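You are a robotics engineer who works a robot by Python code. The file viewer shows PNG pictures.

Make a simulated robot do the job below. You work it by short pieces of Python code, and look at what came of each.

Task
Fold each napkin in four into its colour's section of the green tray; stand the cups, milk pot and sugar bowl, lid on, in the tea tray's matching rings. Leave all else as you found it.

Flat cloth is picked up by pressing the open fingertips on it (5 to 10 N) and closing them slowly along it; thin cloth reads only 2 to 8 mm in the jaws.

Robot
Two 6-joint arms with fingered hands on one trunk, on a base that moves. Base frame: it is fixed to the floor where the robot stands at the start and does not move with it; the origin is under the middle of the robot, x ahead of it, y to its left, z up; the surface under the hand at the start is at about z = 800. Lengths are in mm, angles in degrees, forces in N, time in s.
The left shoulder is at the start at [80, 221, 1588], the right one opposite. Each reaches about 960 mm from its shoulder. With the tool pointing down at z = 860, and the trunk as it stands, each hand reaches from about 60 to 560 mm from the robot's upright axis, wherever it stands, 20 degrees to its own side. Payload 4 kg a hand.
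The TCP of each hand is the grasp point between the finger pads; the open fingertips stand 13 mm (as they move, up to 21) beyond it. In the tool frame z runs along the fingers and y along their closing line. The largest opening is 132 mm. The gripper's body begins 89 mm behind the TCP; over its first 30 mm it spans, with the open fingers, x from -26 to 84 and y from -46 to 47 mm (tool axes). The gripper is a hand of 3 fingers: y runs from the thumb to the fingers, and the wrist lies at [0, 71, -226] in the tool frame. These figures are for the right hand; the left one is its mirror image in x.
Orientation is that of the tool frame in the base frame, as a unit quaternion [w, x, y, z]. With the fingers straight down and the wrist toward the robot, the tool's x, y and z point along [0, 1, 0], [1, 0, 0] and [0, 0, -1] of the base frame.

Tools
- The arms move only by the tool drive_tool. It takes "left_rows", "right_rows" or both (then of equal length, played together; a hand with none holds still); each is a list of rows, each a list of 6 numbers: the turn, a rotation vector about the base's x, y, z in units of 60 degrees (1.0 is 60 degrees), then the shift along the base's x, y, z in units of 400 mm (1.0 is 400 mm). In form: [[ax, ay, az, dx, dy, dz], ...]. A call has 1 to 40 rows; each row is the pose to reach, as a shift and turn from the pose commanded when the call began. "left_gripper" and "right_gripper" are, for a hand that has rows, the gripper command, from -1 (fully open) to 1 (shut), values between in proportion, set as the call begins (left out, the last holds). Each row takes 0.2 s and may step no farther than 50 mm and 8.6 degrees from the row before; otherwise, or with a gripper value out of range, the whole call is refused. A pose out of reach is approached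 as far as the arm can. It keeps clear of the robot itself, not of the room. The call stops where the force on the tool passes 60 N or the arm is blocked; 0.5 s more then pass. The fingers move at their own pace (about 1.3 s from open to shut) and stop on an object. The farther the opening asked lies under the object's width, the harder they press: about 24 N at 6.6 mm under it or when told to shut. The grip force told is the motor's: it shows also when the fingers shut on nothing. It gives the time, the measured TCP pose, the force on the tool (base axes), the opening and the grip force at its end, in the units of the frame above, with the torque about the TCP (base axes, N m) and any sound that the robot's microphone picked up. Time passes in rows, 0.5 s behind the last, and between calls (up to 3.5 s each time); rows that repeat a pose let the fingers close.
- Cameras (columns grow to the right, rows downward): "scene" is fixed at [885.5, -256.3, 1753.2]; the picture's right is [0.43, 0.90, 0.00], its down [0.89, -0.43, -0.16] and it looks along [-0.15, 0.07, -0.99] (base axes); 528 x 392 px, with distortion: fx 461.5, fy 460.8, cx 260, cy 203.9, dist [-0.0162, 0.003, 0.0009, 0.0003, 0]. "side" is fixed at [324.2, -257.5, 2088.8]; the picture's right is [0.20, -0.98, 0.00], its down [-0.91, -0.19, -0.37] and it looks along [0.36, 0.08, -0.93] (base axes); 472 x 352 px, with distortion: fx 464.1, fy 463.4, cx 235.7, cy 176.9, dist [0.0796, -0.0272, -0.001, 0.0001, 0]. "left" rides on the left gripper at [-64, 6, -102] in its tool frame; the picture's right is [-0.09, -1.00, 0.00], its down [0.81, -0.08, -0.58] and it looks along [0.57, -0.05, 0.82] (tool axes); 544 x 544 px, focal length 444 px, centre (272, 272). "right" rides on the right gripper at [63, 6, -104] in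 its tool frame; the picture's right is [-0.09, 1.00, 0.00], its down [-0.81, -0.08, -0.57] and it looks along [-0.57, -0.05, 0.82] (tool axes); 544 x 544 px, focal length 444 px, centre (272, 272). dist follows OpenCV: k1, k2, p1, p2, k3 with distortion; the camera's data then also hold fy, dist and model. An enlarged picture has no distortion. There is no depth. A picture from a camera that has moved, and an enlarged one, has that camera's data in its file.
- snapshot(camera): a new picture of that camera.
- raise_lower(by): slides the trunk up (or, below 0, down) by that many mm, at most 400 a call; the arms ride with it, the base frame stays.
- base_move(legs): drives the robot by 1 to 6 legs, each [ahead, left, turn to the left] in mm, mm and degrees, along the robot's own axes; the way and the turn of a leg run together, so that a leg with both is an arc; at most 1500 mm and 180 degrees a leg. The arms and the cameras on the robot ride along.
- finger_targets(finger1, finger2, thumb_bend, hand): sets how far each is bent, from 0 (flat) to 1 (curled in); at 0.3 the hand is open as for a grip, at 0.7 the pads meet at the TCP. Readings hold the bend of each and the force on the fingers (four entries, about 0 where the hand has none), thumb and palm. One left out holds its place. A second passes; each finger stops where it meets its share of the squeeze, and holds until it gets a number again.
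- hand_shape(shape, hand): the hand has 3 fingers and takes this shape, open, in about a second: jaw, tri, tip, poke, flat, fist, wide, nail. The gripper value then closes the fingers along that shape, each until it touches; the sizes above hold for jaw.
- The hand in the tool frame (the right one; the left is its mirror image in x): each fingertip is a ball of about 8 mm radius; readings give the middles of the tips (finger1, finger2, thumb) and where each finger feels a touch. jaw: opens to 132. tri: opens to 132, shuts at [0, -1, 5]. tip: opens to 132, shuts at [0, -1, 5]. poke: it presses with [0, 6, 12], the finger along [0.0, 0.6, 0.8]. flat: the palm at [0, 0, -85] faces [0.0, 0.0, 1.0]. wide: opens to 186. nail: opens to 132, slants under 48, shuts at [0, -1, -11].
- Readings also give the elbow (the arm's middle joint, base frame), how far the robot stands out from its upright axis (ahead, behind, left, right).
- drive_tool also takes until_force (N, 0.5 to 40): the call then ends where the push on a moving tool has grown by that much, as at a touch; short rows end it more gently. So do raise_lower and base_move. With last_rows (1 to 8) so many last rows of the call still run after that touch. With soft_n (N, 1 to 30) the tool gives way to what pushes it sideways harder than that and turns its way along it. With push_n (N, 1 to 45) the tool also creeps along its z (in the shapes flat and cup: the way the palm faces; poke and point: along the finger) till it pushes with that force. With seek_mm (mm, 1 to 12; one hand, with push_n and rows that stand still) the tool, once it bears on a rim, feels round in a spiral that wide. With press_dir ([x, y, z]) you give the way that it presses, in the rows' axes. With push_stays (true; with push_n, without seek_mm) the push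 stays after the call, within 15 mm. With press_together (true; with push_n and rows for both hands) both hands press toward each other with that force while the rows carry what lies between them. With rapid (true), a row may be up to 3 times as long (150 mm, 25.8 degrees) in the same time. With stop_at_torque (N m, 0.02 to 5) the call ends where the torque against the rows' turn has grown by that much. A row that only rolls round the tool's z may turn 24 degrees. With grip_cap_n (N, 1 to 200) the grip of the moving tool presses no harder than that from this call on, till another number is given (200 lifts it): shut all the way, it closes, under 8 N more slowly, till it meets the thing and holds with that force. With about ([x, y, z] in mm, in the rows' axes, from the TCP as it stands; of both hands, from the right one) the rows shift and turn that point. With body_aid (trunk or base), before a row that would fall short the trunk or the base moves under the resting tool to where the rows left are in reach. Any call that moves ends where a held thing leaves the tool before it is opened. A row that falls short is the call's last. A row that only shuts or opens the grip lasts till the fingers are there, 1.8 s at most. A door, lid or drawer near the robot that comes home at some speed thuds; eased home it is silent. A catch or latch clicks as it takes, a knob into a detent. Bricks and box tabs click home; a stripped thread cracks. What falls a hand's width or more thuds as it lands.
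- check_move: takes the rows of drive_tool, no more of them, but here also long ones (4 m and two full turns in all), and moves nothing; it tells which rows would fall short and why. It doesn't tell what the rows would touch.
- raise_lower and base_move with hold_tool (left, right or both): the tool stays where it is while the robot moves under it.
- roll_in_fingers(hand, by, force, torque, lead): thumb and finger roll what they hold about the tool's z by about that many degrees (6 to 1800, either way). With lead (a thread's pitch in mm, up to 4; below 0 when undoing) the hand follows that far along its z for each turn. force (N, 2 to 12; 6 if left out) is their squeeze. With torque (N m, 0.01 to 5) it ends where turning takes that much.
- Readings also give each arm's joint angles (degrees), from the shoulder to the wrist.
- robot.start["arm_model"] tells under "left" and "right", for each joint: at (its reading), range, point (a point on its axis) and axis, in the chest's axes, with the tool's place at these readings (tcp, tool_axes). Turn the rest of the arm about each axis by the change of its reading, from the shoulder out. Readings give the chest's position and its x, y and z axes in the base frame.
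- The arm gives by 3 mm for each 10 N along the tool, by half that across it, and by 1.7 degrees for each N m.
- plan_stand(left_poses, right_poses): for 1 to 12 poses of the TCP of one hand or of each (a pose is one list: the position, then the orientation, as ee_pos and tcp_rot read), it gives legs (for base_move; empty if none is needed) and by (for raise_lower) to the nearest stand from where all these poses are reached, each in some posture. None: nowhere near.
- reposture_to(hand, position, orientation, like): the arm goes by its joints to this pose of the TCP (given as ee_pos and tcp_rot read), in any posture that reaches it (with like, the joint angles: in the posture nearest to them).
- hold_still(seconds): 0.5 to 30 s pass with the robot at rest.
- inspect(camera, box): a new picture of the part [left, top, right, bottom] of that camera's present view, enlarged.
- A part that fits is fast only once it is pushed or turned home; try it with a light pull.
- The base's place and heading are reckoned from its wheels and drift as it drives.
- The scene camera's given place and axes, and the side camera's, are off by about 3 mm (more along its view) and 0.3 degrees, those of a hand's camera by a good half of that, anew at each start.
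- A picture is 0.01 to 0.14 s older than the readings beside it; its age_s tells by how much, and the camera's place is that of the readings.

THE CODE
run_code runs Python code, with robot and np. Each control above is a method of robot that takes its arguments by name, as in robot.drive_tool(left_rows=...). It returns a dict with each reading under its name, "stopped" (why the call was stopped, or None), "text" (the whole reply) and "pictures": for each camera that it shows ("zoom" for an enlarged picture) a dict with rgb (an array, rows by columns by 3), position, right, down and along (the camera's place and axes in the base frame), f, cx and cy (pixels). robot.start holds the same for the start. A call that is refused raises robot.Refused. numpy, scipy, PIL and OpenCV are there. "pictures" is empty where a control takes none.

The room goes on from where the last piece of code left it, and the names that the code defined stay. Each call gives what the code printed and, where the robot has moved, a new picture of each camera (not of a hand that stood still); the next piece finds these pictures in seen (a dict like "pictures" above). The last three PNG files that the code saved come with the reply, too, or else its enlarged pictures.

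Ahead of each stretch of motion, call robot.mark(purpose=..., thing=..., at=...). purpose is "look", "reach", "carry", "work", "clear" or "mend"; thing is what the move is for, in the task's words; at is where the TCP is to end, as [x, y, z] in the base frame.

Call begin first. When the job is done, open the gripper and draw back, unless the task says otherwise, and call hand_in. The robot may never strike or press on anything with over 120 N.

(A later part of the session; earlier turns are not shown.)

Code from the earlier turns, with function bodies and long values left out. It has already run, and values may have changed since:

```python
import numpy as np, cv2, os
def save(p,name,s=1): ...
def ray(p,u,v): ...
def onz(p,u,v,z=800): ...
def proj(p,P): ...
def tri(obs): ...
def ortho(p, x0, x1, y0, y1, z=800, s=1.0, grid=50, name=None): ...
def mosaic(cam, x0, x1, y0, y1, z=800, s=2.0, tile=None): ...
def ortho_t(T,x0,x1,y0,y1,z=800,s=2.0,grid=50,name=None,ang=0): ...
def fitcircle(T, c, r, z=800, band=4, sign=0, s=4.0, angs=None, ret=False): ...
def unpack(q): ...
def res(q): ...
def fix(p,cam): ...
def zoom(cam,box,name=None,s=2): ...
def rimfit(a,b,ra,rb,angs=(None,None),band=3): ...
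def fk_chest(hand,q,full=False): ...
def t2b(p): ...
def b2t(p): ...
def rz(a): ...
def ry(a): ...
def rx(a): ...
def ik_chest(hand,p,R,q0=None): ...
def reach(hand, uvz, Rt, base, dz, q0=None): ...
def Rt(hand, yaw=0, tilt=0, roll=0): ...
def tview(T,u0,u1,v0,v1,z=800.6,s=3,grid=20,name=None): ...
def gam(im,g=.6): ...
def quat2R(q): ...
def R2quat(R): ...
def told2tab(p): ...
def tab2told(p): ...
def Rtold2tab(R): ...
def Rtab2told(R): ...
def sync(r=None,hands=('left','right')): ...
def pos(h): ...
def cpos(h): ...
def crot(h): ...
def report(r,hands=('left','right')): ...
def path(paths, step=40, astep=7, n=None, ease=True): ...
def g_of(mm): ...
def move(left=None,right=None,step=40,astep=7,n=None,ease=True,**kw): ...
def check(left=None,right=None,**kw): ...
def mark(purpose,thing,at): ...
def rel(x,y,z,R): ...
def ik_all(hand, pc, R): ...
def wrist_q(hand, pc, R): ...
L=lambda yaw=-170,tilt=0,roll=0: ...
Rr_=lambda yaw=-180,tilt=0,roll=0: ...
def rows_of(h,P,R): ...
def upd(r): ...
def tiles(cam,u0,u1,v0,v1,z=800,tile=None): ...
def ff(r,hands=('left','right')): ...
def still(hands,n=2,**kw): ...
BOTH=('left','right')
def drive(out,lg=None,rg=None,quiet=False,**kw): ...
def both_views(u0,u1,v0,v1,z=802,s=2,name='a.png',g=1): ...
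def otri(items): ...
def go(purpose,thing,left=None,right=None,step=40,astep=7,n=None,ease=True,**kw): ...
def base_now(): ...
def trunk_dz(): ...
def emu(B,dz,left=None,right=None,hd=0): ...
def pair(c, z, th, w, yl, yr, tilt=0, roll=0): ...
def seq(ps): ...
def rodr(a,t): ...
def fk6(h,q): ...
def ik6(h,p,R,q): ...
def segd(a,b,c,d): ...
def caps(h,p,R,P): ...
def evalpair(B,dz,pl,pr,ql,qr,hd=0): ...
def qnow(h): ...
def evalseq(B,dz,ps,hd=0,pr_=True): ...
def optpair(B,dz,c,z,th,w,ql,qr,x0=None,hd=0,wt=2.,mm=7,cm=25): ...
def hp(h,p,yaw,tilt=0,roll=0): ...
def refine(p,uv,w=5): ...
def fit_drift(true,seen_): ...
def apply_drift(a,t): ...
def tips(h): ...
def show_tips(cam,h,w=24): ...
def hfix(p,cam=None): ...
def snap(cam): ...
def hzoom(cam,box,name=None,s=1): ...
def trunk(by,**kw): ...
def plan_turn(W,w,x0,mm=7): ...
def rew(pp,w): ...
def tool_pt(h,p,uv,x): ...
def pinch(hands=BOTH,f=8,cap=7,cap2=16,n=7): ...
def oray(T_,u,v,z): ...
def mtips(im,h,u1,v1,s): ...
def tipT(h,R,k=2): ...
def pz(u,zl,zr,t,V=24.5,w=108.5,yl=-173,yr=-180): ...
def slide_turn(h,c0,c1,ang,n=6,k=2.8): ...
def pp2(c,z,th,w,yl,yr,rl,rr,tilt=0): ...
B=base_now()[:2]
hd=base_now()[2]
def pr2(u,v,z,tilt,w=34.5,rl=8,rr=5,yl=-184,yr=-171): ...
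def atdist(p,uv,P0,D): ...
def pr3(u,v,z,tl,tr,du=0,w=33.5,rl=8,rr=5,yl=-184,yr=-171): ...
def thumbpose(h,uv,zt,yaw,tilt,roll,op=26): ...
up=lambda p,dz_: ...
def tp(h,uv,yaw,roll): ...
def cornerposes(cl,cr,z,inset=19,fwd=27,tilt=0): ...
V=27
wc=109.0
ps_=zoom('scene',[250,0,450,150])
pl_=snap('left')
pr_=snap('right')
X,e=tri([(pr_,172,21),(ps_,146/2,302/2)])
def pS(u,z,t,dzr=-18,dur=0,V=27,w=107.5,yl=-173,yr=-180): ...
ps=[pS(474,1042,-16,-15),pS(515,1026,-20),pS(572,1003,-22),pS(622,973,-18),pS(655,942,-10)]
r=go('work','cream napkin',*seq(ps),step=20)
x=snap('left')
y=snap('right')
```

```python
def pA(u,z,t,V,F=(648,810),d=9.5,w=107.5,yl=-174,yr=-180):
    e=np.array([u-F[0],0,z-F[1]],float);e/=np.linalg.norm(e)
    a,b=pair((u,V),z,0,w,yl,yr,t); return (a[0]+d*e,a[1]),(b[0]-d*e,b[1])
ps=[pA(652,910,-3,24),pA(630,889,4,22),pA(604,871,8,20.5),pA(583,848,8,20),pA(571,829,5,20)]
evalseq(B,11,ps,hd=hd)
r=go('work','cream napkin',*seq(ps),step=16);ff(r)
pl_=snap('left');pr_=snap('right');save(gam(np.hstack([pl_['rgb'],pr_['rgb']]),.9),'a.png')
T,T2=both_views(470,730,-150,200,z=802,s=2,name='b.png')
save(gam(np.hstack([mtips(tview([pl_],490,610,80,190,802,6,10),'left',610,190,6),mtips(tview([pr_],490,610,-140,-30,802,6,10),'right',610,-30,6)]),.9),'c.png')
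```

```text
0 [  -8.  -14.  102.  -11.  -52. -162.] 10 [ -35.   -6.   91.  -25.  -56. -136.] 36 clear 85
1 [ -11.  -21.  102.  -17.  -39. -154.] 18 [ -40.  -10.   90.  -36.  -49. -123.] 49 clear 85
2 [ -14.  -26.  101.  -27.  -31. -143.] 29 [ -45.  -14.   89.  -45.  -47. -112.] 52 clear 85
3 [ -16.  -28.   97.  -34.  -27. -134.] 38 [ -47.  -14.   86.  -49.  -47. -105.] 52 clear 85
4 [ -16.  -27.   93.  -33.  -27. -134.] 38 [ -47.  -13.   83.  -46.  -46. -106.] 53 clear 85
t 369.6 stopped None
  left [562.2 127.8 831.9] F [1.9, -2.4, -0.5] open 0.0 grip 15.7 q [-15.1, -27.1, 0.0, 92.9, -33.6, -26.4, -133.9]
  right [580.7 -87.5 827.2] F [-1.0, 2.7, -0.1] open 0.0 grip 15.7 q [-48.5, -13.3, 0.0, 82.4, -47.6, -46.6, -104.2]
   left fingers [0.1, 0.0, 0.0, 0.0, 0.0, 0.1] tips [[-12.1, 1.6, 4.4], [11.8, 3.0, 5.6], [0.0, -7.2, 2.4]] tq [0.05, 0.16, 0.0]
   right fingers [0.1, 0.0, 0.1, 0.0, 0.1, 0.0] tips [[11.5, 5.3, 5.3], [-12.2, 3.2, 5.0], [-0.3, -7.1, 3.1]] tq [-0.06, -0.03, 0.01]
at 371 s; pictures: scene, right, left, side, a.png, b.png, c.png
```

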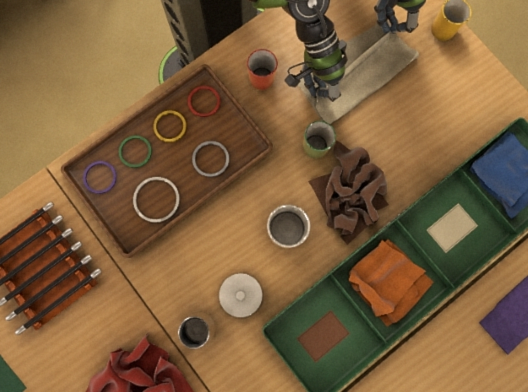

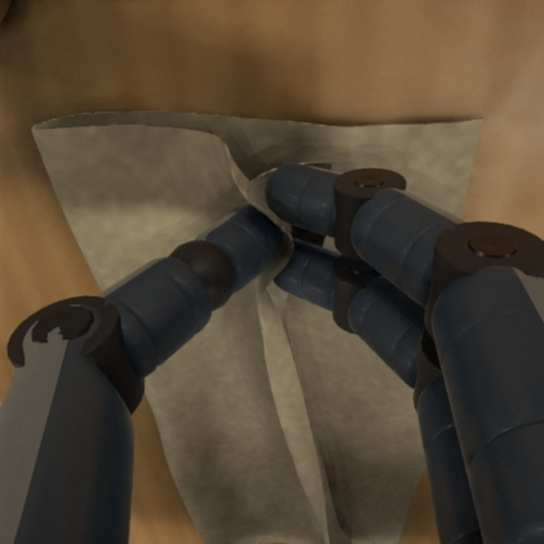

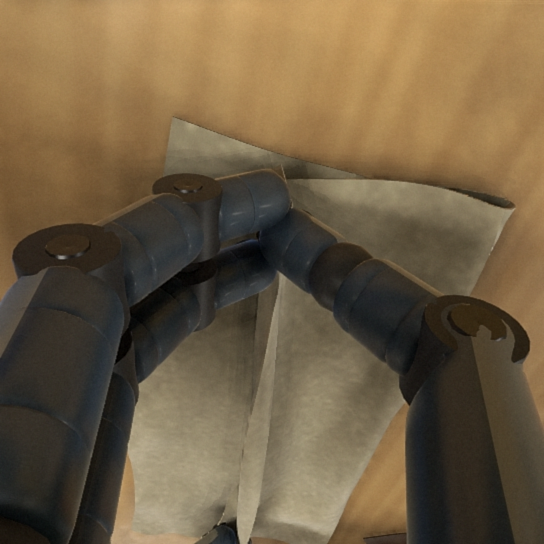

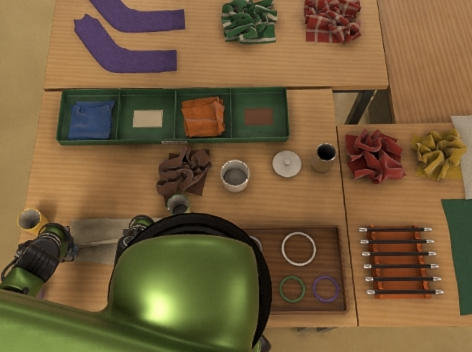

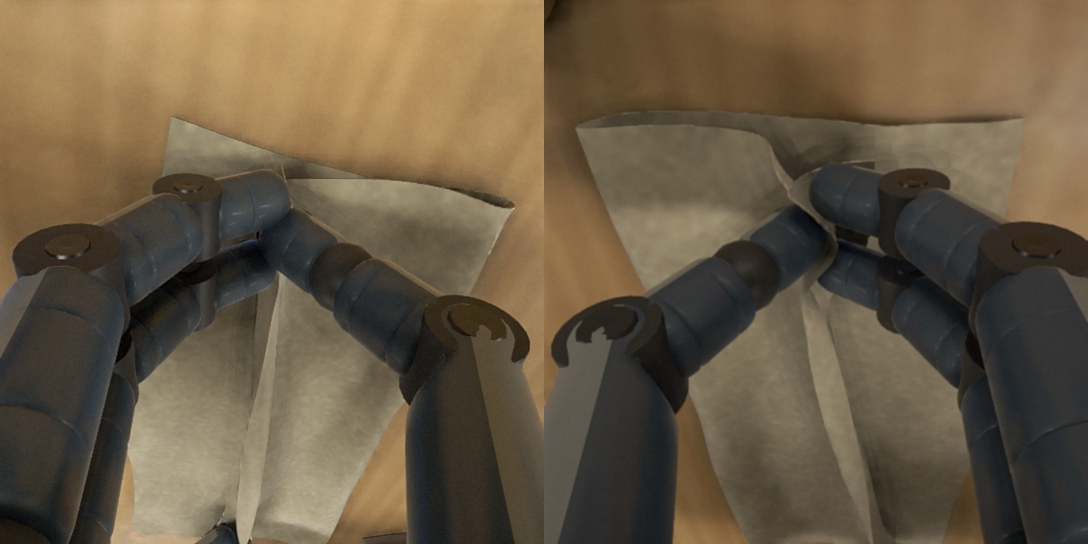

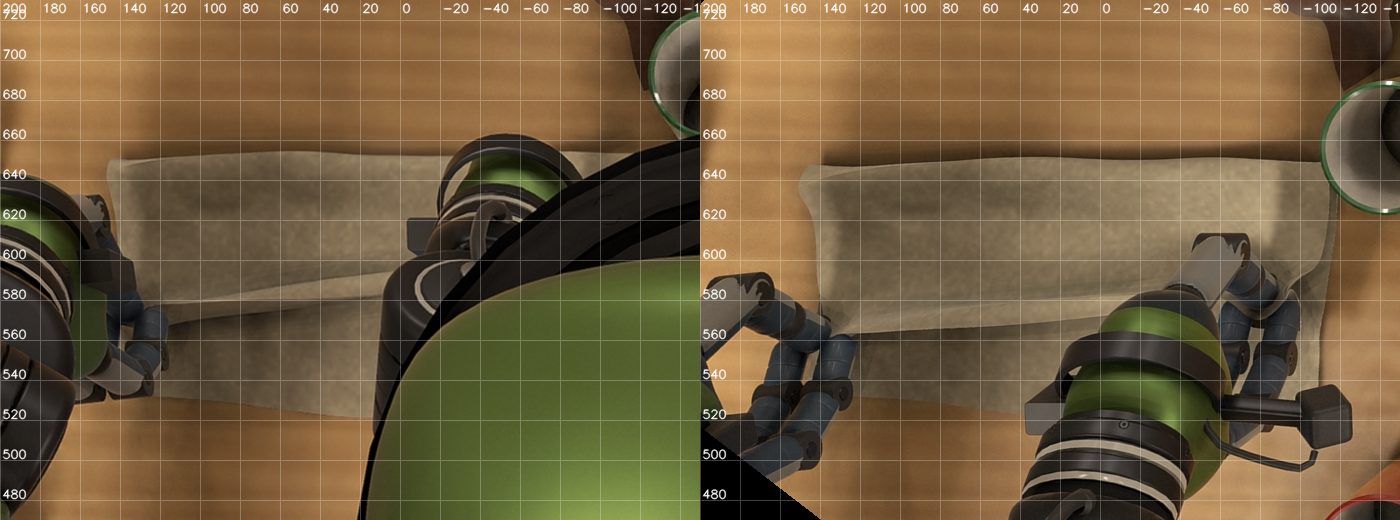

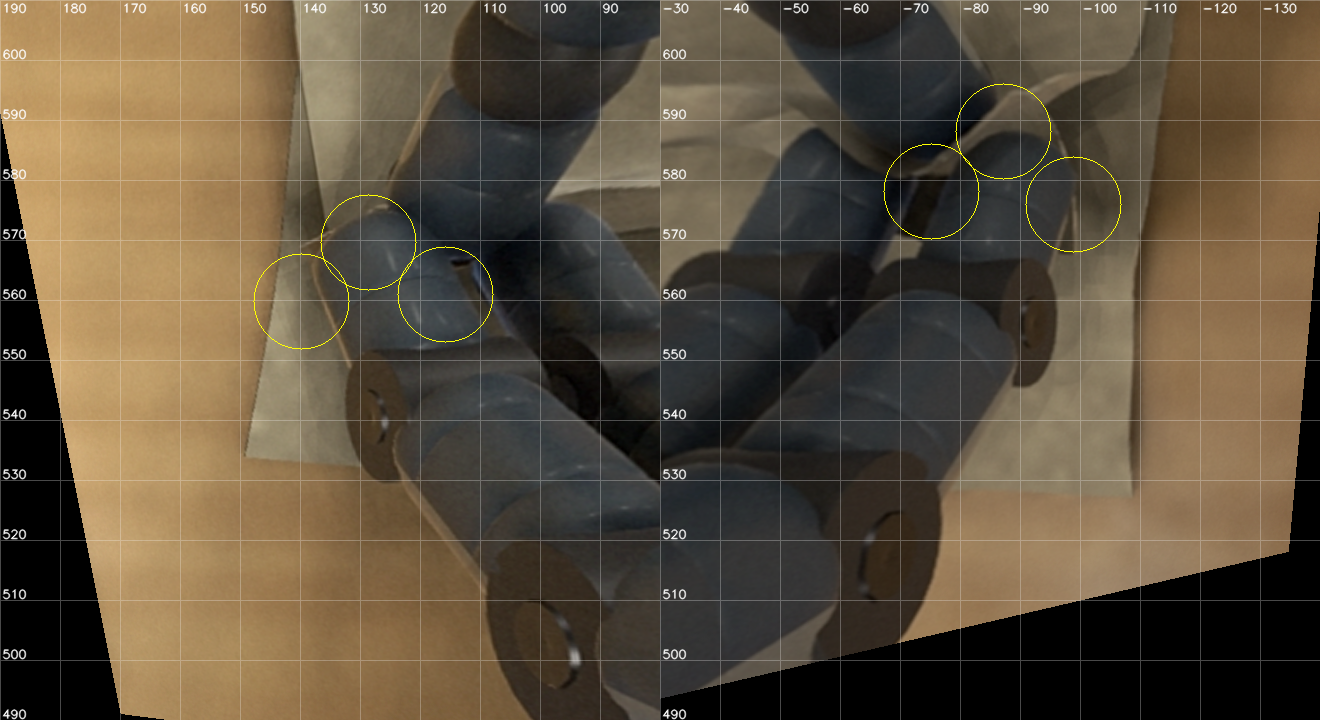

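```python
a=(np.array([563,129.5,820.5]),Rt('left',-175,2,0));b=(np.array([575,-87.5,820.5]),Rt('right',-180,2,0))
r=go('work','cream napkin',[a],[b],step=8,quiet=True)
mark('clear','cream napkin',(550,130,850))
r=go('clear','cream napkin',[cpos('left')+[-8,0,0],cpos('left')+[-14,0,3]],[cpos('right')+[-10,0,0],cpos('right')+[-16,0,3]],n=4,ease=False,lg=40,rg=44)
pl_=snap('left');pr_=snap('right');save(gam(np.hstack([pl_['rgb'],pr_['rgb']]),.9),'a.png')
save(gam(np.hstack([mtips(tview([pl_],490,610,80,190,802,6,10),'left',610,190,6),mtips(tview([pr_],490,610,-140,-30,802,6,10),'right',610,-30,6)]),.9),'c.png')
```

```text
t 376.5 stopped None
  left [549.8 129.9 823.8] F [0.6, -0.3, -1.5] open 40.3 grip 0.1 q [-13.9, -27.0, 0.0, 92.2, -27.7, -27.4, -140.8]
  right [559.6 -88.7 823.8] F [0.1, 0.0, -0.2] open 45.0 grip 0.0 q [-50.0, -14.3, 0.0, 83.5, -43.7, -48.4, -106.1]
at 377 s; pictures: scene, right, left, side, a.png, c.png
```

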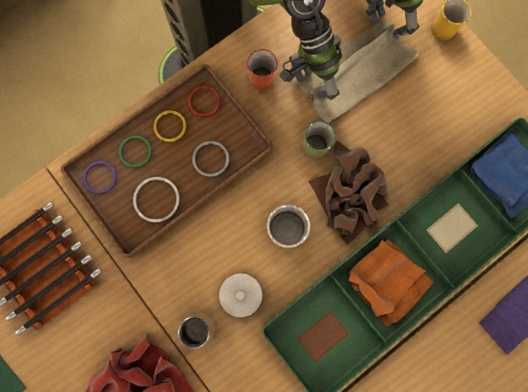

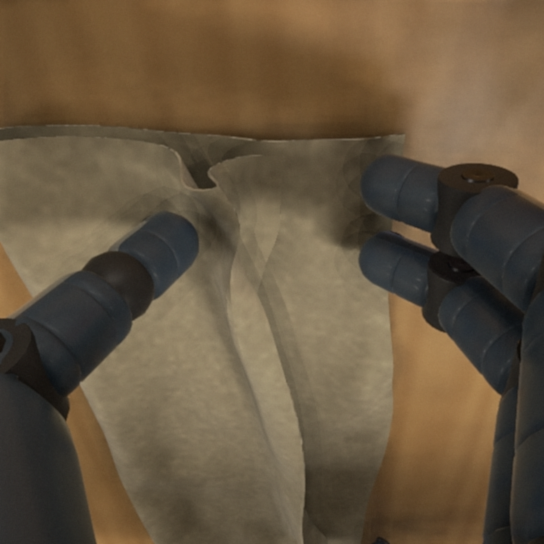

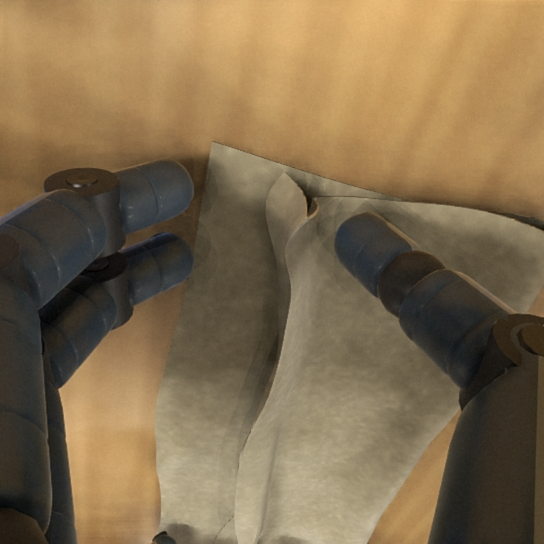

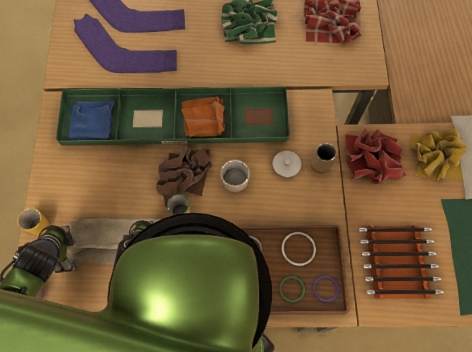

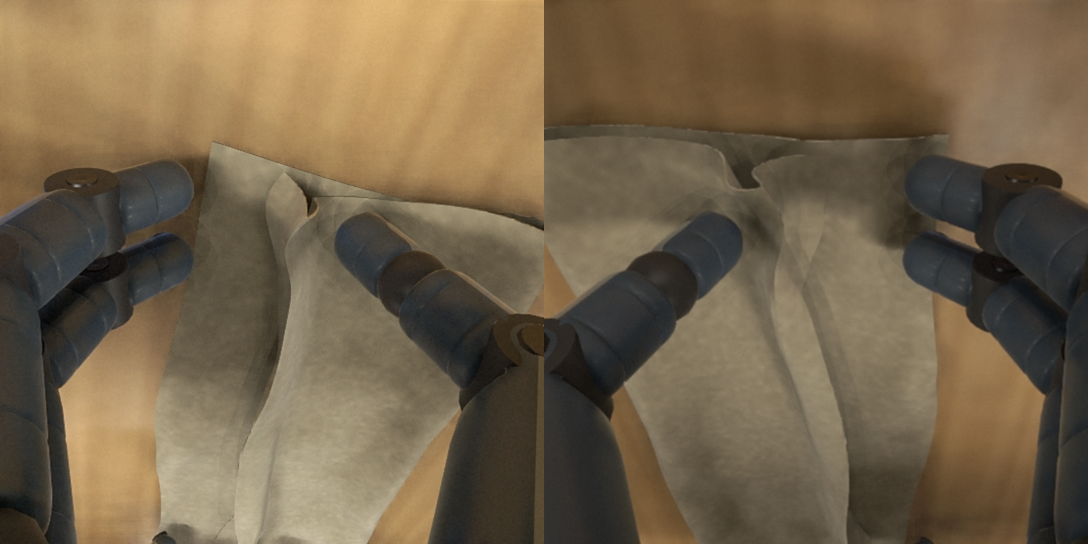

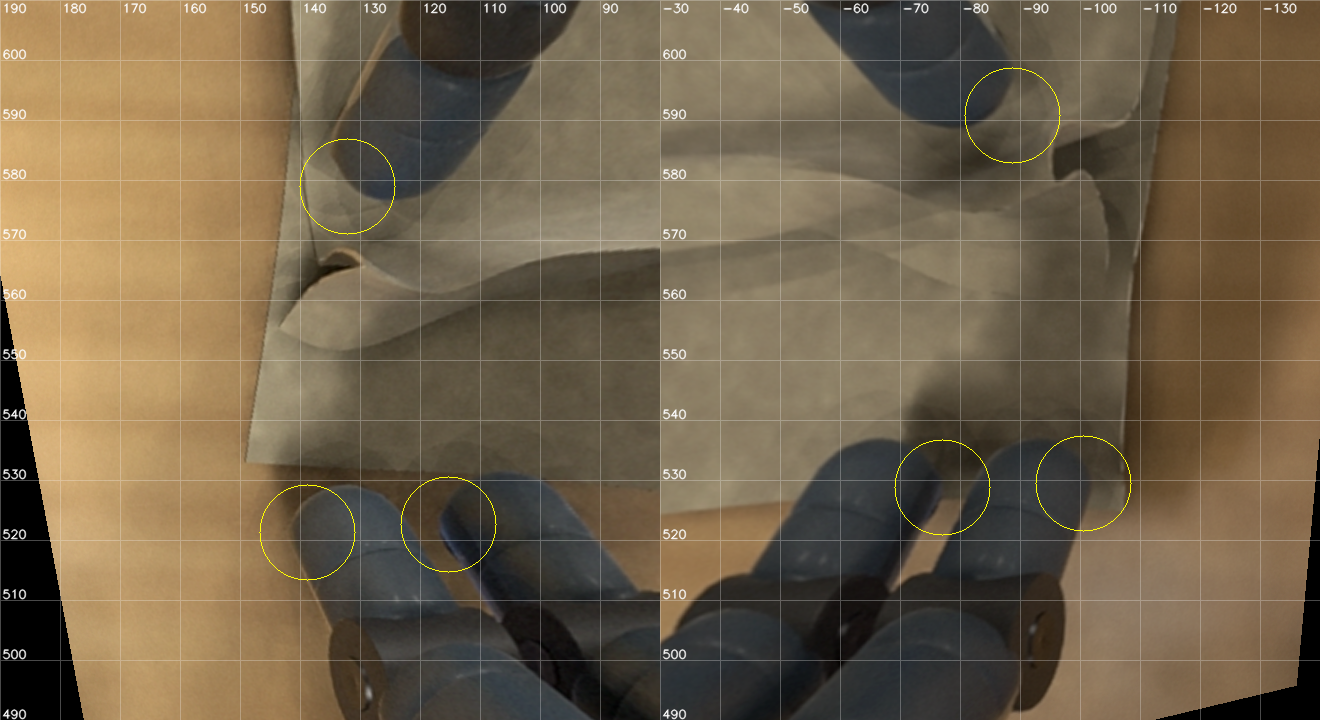

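```python
a=(np.array([571.5,121.5,819.5]),Rt('left',-177,0,7));b=(np.array([583,-88,819.]),Rt('right',-180,0,1))
r=go('work','cream napkin',[(cpos('left')+[6,-2,10],crot('left')),up(a,15)],[(cpos('right')+[6,0,10],crot('right')),up(b,15)],step=12,lg=12,rg=13,quiet=True)
r=go('work','cream napkin',[a],[b],step=10,quiet=True)
r=still(BOTH,3,push_n=5);ff(r)
pl_=snap('left');pr_=snap('right');save(gam(np.hstack([pl_['rgb'],pr_['rgb']]),.9),'a.png')
save(gam(np.hstack([mtips(tview([pl_],490,610,80,190,802,6,10),'left',610,190,6),mtips(tview([pr_],490,610,-140,-30,802,6,10),'right',610,-30,6)]),.9),'c.png')
```

```text
t 380.2 stopped None
  left [571.9 121.4 815.9] F [-0.4, 1.9, 5.4] open 12.4 grip 0.2 q [-5.6, -22.9, 0.0, 88.6, -0.8, -25.6, -168.7]
  right [583.5 -88.8 815.6] F [0.4, 0.1, 1.1] open 12.7 grip 0.0 q [-44.1, -11.1, 0.0, 79.7, -39.2, -44.4, -112.7]
   left fingers [0.0, 0.1, 0.0, 0.0, 0.0, 0.0] tips [[-12.4, 12.8, 3.3], [12.0, 14.0, 5.3], [0.1, -14.8, 3.8]] tq [-0.08, 0.1, -0.02]
   right fingers [0.0, 0.0, 0.0, 0.1, 0.1, 0.1] tips [[11.8, 14.2, 5.0], [-11.7, 15.1, 6.2], [-0.3, -14.6, 4.5]] tq [-0.01, 0.04, -0.01]
at 380 s; pictures: scene, right, left, side, a.png, c.png
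```

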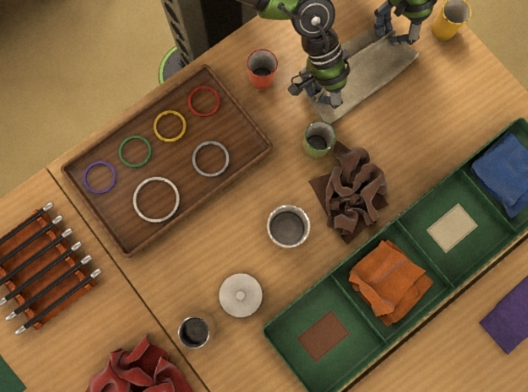

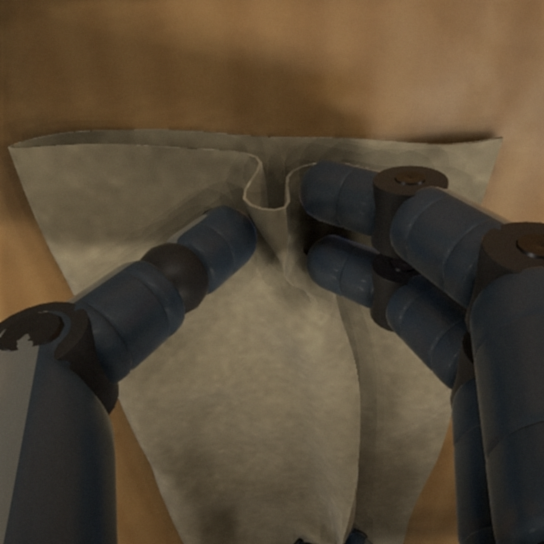

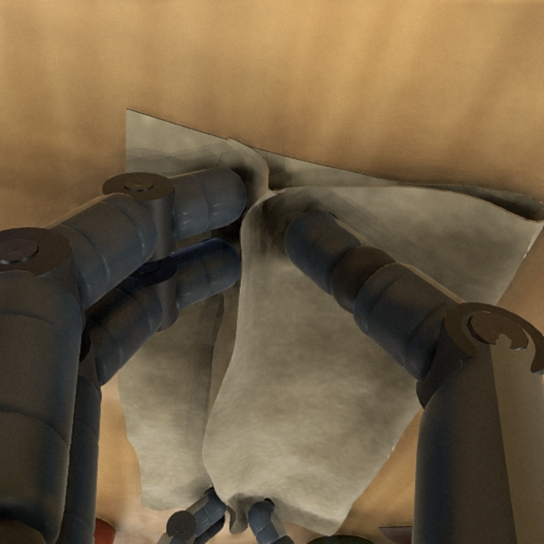

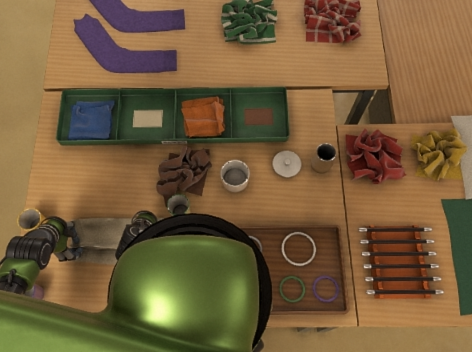

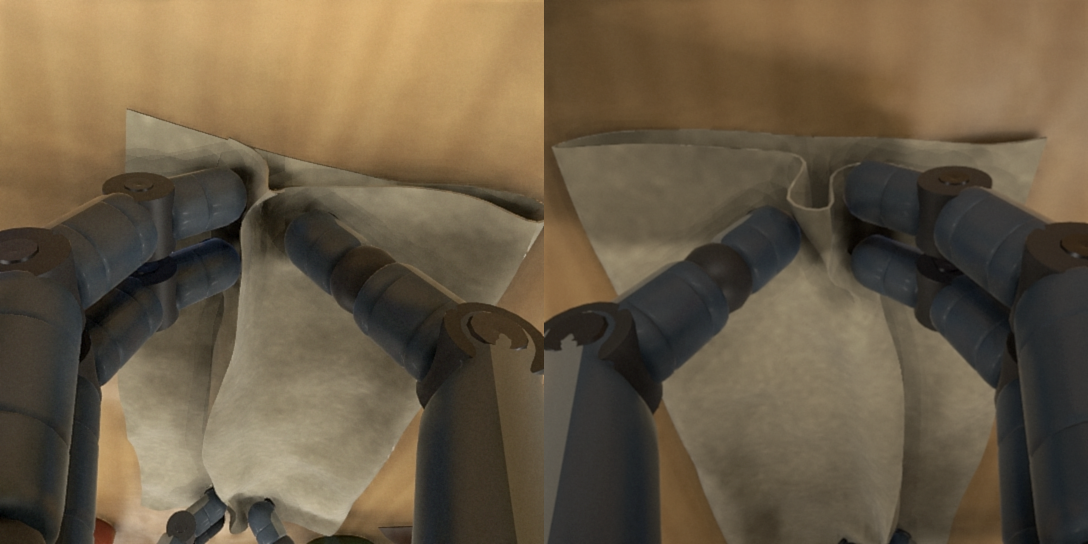

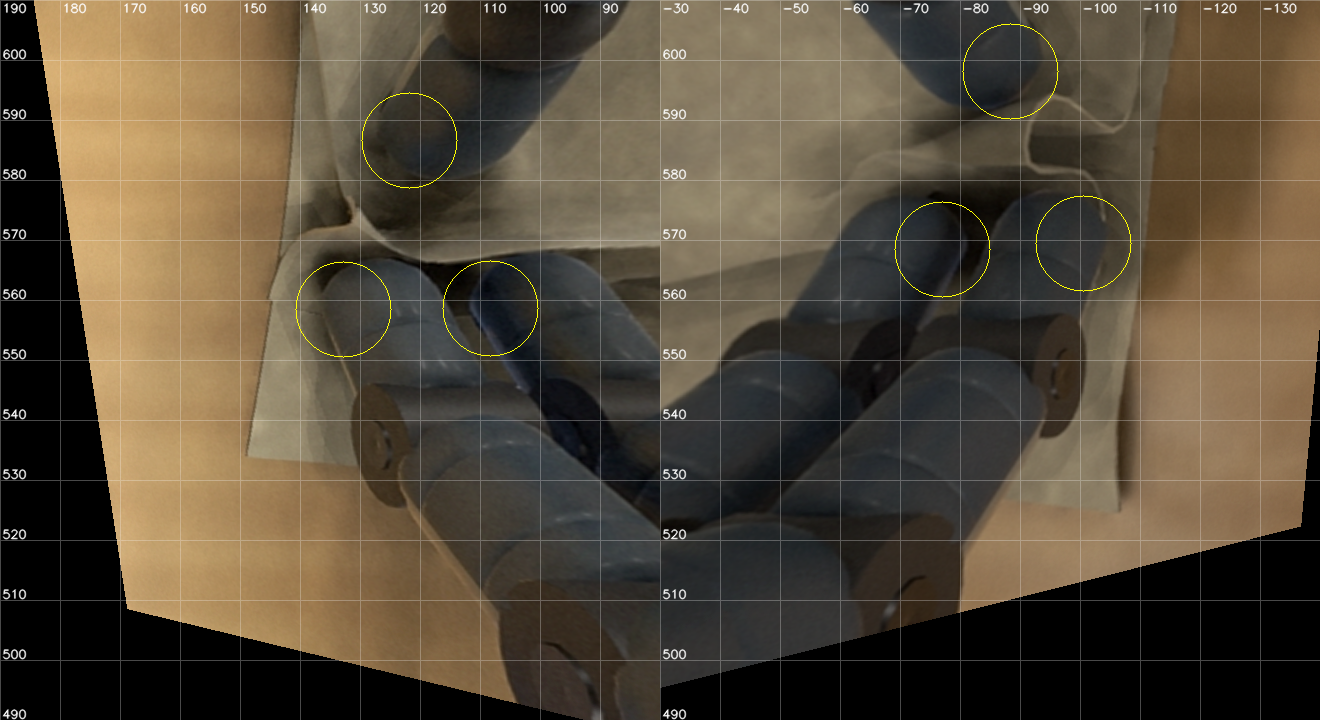

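```python
sync()
r=go('work','cream napkin',[cpos('left')+[0,0,2.5],cpos('left')+[4.5,0,2.5],cpos('left')+[4.5,0,0]],[cpos('right')]*3,n=3,ease=False,quiet=True)
r=still(BOTH,3,push_n=6);ff(r)
r=move(left=[cpos('left')+[-8,0,0]],right=[cpos('right')+[-12,0,0]],n=3,ease=False,push_n=6,lg=38,rg=47);ff(r)
pl_=snap('left');pr_=snap('right');save(gam(np.hstack([pl_['rgb'],pr_['rgb']]),.9),'a.png')
save(gam(np.hstack([mtips(tview([pl_],490,610,80,190,802,6,10),'left',610,190,6),mtips(tview([pr_],490,610,-140,-30,802,6,10),'right',610,-30,6)]),.9),'c.png')
```

```text
t 382.7 stopped None
  left [575.6 121.4 816.4] F [-1.4, -1.1, 4.8] open 11.8 grip 0.2 q [-5.5, -22.4, 0.0, 88.4, -0.5, -26.1, -169.0]
  right [583.4 -88.8 813.4] F [-0.1, 0.4, 0.4] open 11.2 grip 4.5 q [-44.2, -10.9, 0.0, 79.2, -39.4, -44.2, -112.5]
   left fingers [0.1, 0.0, 0.0, 0.0, 0.0, 0.0] tips [[-12.4, 13.6, 5.9], [12.0, 14.0, 5.3], [0.1, -14.8, 3.8]] tq [0.12, 0.09, 0.03]
   right fingers [0.0, 0.1, 0.0, 0.1, 0.0, 0.0] tips [[12.0, 7.8, 2.8], [-11.9, 7.5, 3.0], [0.6, -6.6, -0.8]] tq [-0.05, 0.01, -0.01]
t 384.1 stopped None
  left [569.6 121.2 815.4] F [0.3, -0.3, 4.9] open 36.6 grip 5.9 q [-5.7, -23.1, 0.0, 88.7, -0.8, -25.7, -168.6]
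  right [570.9 -88.8 814.3] F [-0.4, 0.1, 1.4] open 45.6 grip 0.1 q [-46.1, -12.2, 0.0, 80.5, -39.9, -45.4, -110.6]
   left fingers [0.0, 0.0, 0.1, 0.1, 0.0, 0.1] tips [[-12.4, 30.0, 4.1], [12.0, 23.8, 5.2], [0.5, -23.5, 4.9]] tq [-0.01, 0.31, 0.01]
   right fingers [0.0, 0.0, 0.0, 0.0, 0.0, 0.0] tips [[11.8, 30.3, 4.0], [-12.7, 29.8, 4.2], [0.4, -28.5, 2.7]] tq [-0.03, 0.04, -0.03]
at 384 s; pictures: scene, right, left, side, a.png, c.png
```

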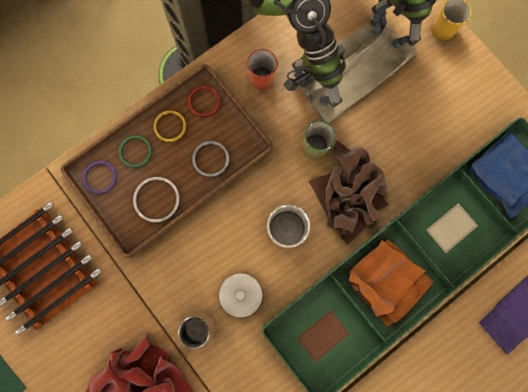

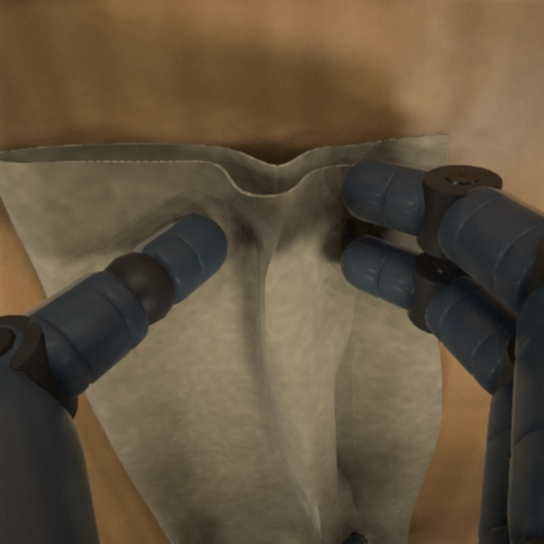

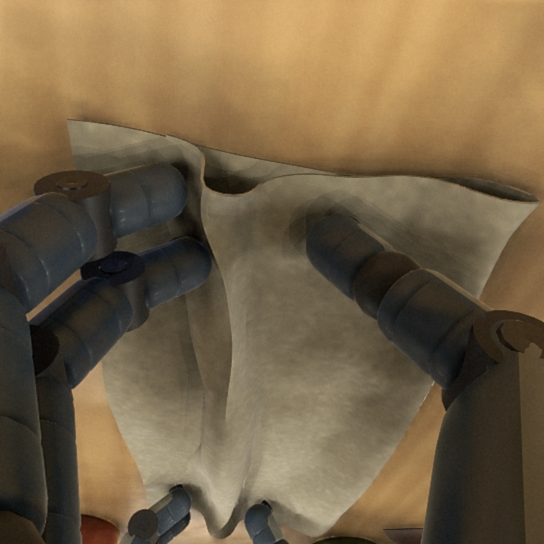

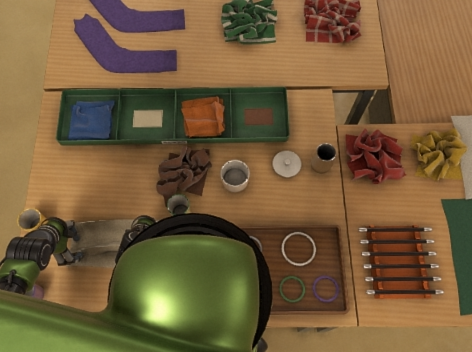

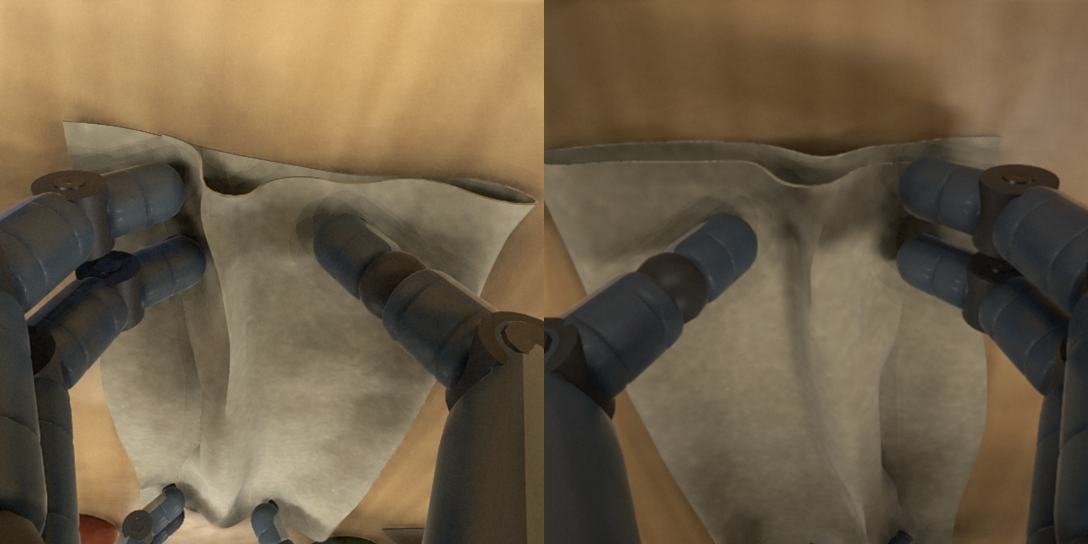

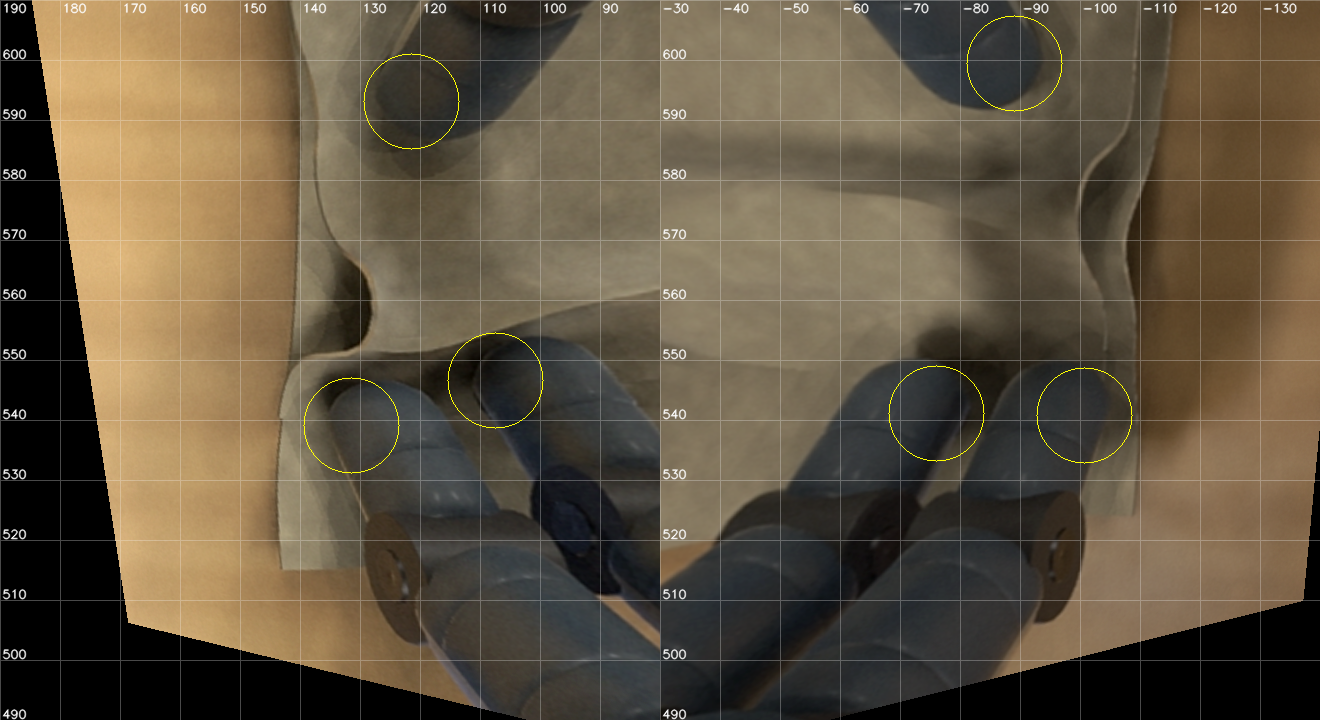

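```python
sync()
Rl=Rt('left',-177,-2.5,7);p0=cpos('left')
r=go('work','cream napkin',[(p0+[0,0,5],crot('left')),(p0+[6,0,5],Rl),(p0+[6,0,2.0],Rl)],[cpos('right')+[0,0,4],cpos('right')+[0,0,10],cpos('right')+[-3,-3,20]],n=3,ease=False,quiet=True)
r=still(['left'],3,push_n=7);ff(r,['left'])
pl_=snap('left');im1=mtips(tview([pl_],490,610,80,190,802,6,10),'left',610,190,6)
pr_=snap('right')
save(gam(np.hstack([im1,mtips(tview([pr_],490,610,-140,-30,802,6,10),'right',610,-30,6)]),.9),'c.png')
```

```text
t 387.3 stopped None
  left [575.3 121.4 816. ] F [-0.4, 0.9, 6.6] open 24.5 grip 0.7 q [-4.8, -21.5, 0.0, 88.1, 1.2, -28.7, -170.6]
   left fingers [0.0, 0.0, 0.1, 0.1, 0.4, 0.0] tips [[-12.2, 24.9, 5.0], [11.5, 19.0, 5.2], [-0.1, -18.9, 4.0]] tq [-0.04, -0.01, 0.01]
at 387 s; pictures: scene, right, left, side, c.png
```

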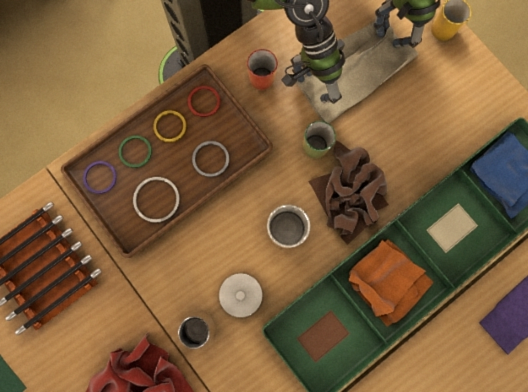

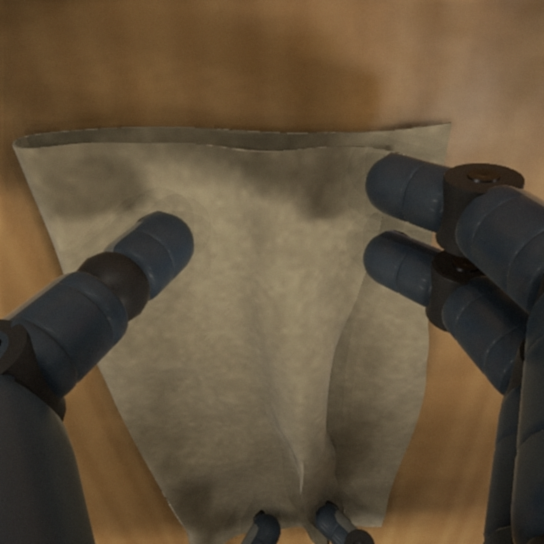

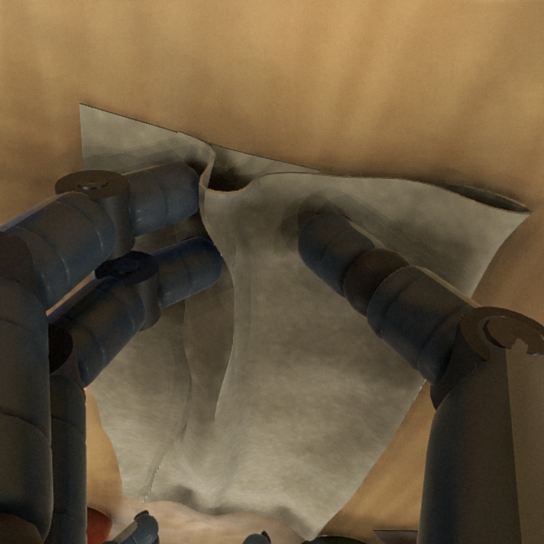

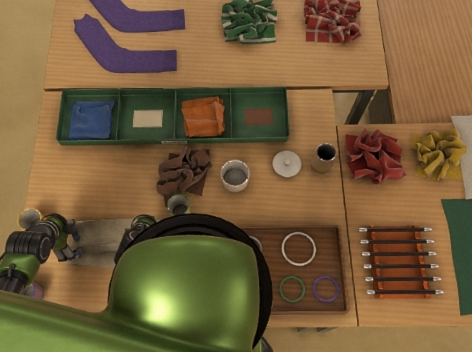

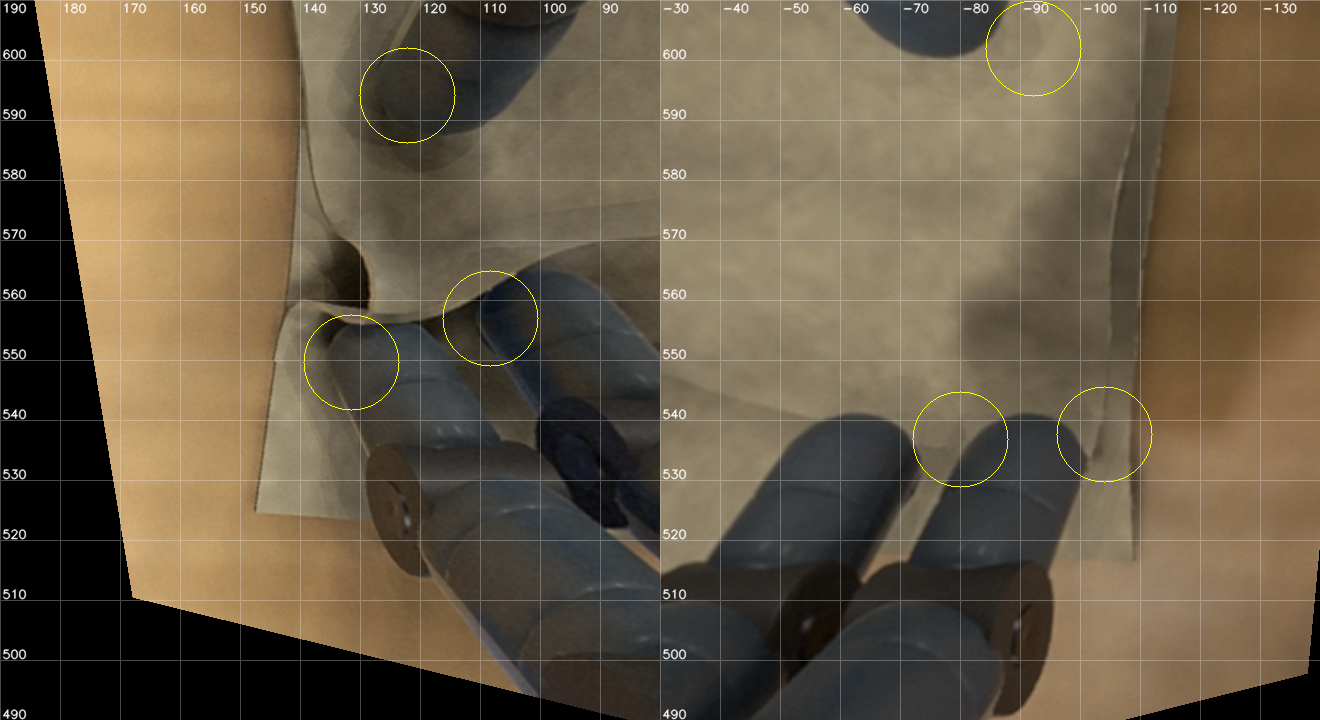

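```python
r=move(left=[cpos('left')+[-10,0,0]],n=3,ease=False,push_n=8,lg=50);ff(r,['left'])
pl_=snap('left');im1=mtips(tview([pl_],490,610,80,190,802,6,10),'left',610,190,6)
save(gam(im1,.9),'c.png')
```

```text
t 388.6 stopped None
  left [565.  121.1 815.8] F [-0.3, 0.8, 5.5] open 53.9 grip 13.0 q [-5.1, -23.0, 0.0, 89.0, 0.9, -27.5, -170.1]
   left fingers [0.0, 0.1, 0.0, 0.0, 1.8, 0.0] tips [[-11.9, 35.7, 5.0], [11.7, 32.1, 5.1], [-0.3, -35.8, 4.0]] tq [0.01, -0.26, -0.01]
at 389 s; pictures: scene, left, side, c.png
```

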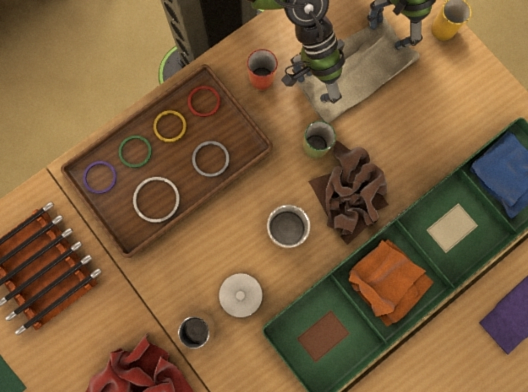

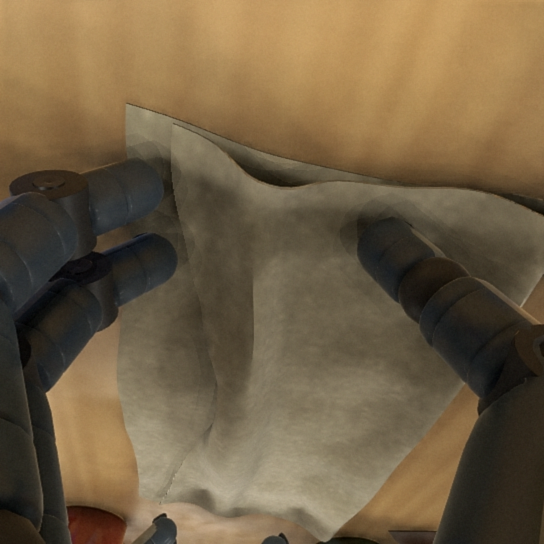

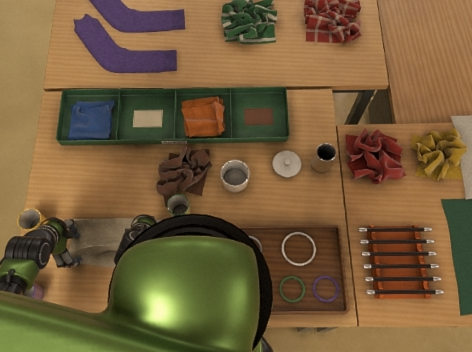

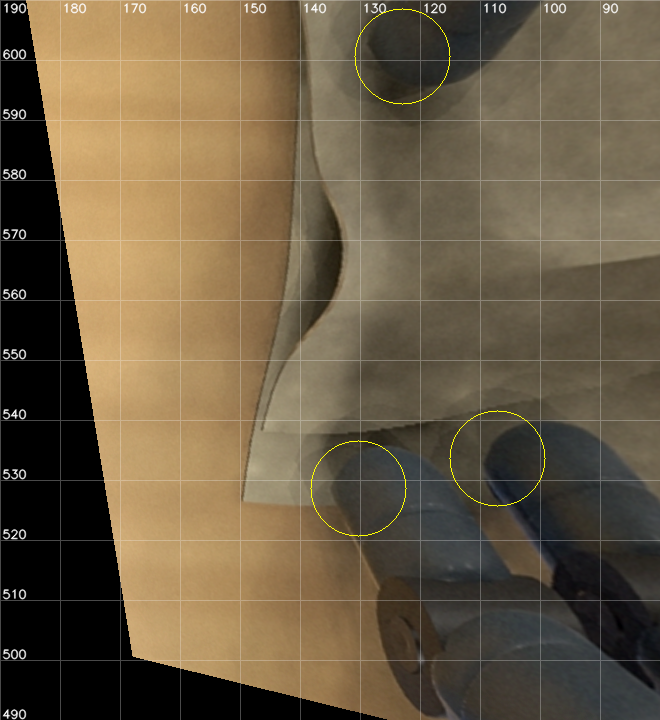

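```python
sync()
pl=[(cpos('left')+[0,0,25],crot('left')),((580,100,890),L(-155,0,2)),((595,50,935),L(-115,0)),((597,22,950),L(-90,0))]
pr=[(cpos('right')+[0,-3,30],crot('right')),((585,-130,950),Rr_(-178,0)),((605,-185,1040),Rr_(-173,0)),((615,-205,1070),Rr_(-170,0))]
r=go('reach','cream napkin',pl,pr,step=42,lg=46,rg=30)
T,T2=both_views(470,730,-150,200,z=802,s=2,name='b.png')
```

```text
t 389.7 stopped stopped in row 3 (left hand): the held thing left the tool; the commanded pose is now the measured one
  left [564.9 121.3 824.3] F [0.4, -0.4, -1.5] open 45.3 grip 0.1 q [-5.2, -23.6, 0.0, 91.1, 0.4, -29.6, -169.3]
  right [567.3 -93.8 847.1] F [0.0, 0.0, 0.2] open 27.0 grip 13.1 q [-45.9, -15.4, 0.0, 89.2, -36.8, -49.6, -115.3]
at 390 s; pictures: scene, right, left, side, b.png
```

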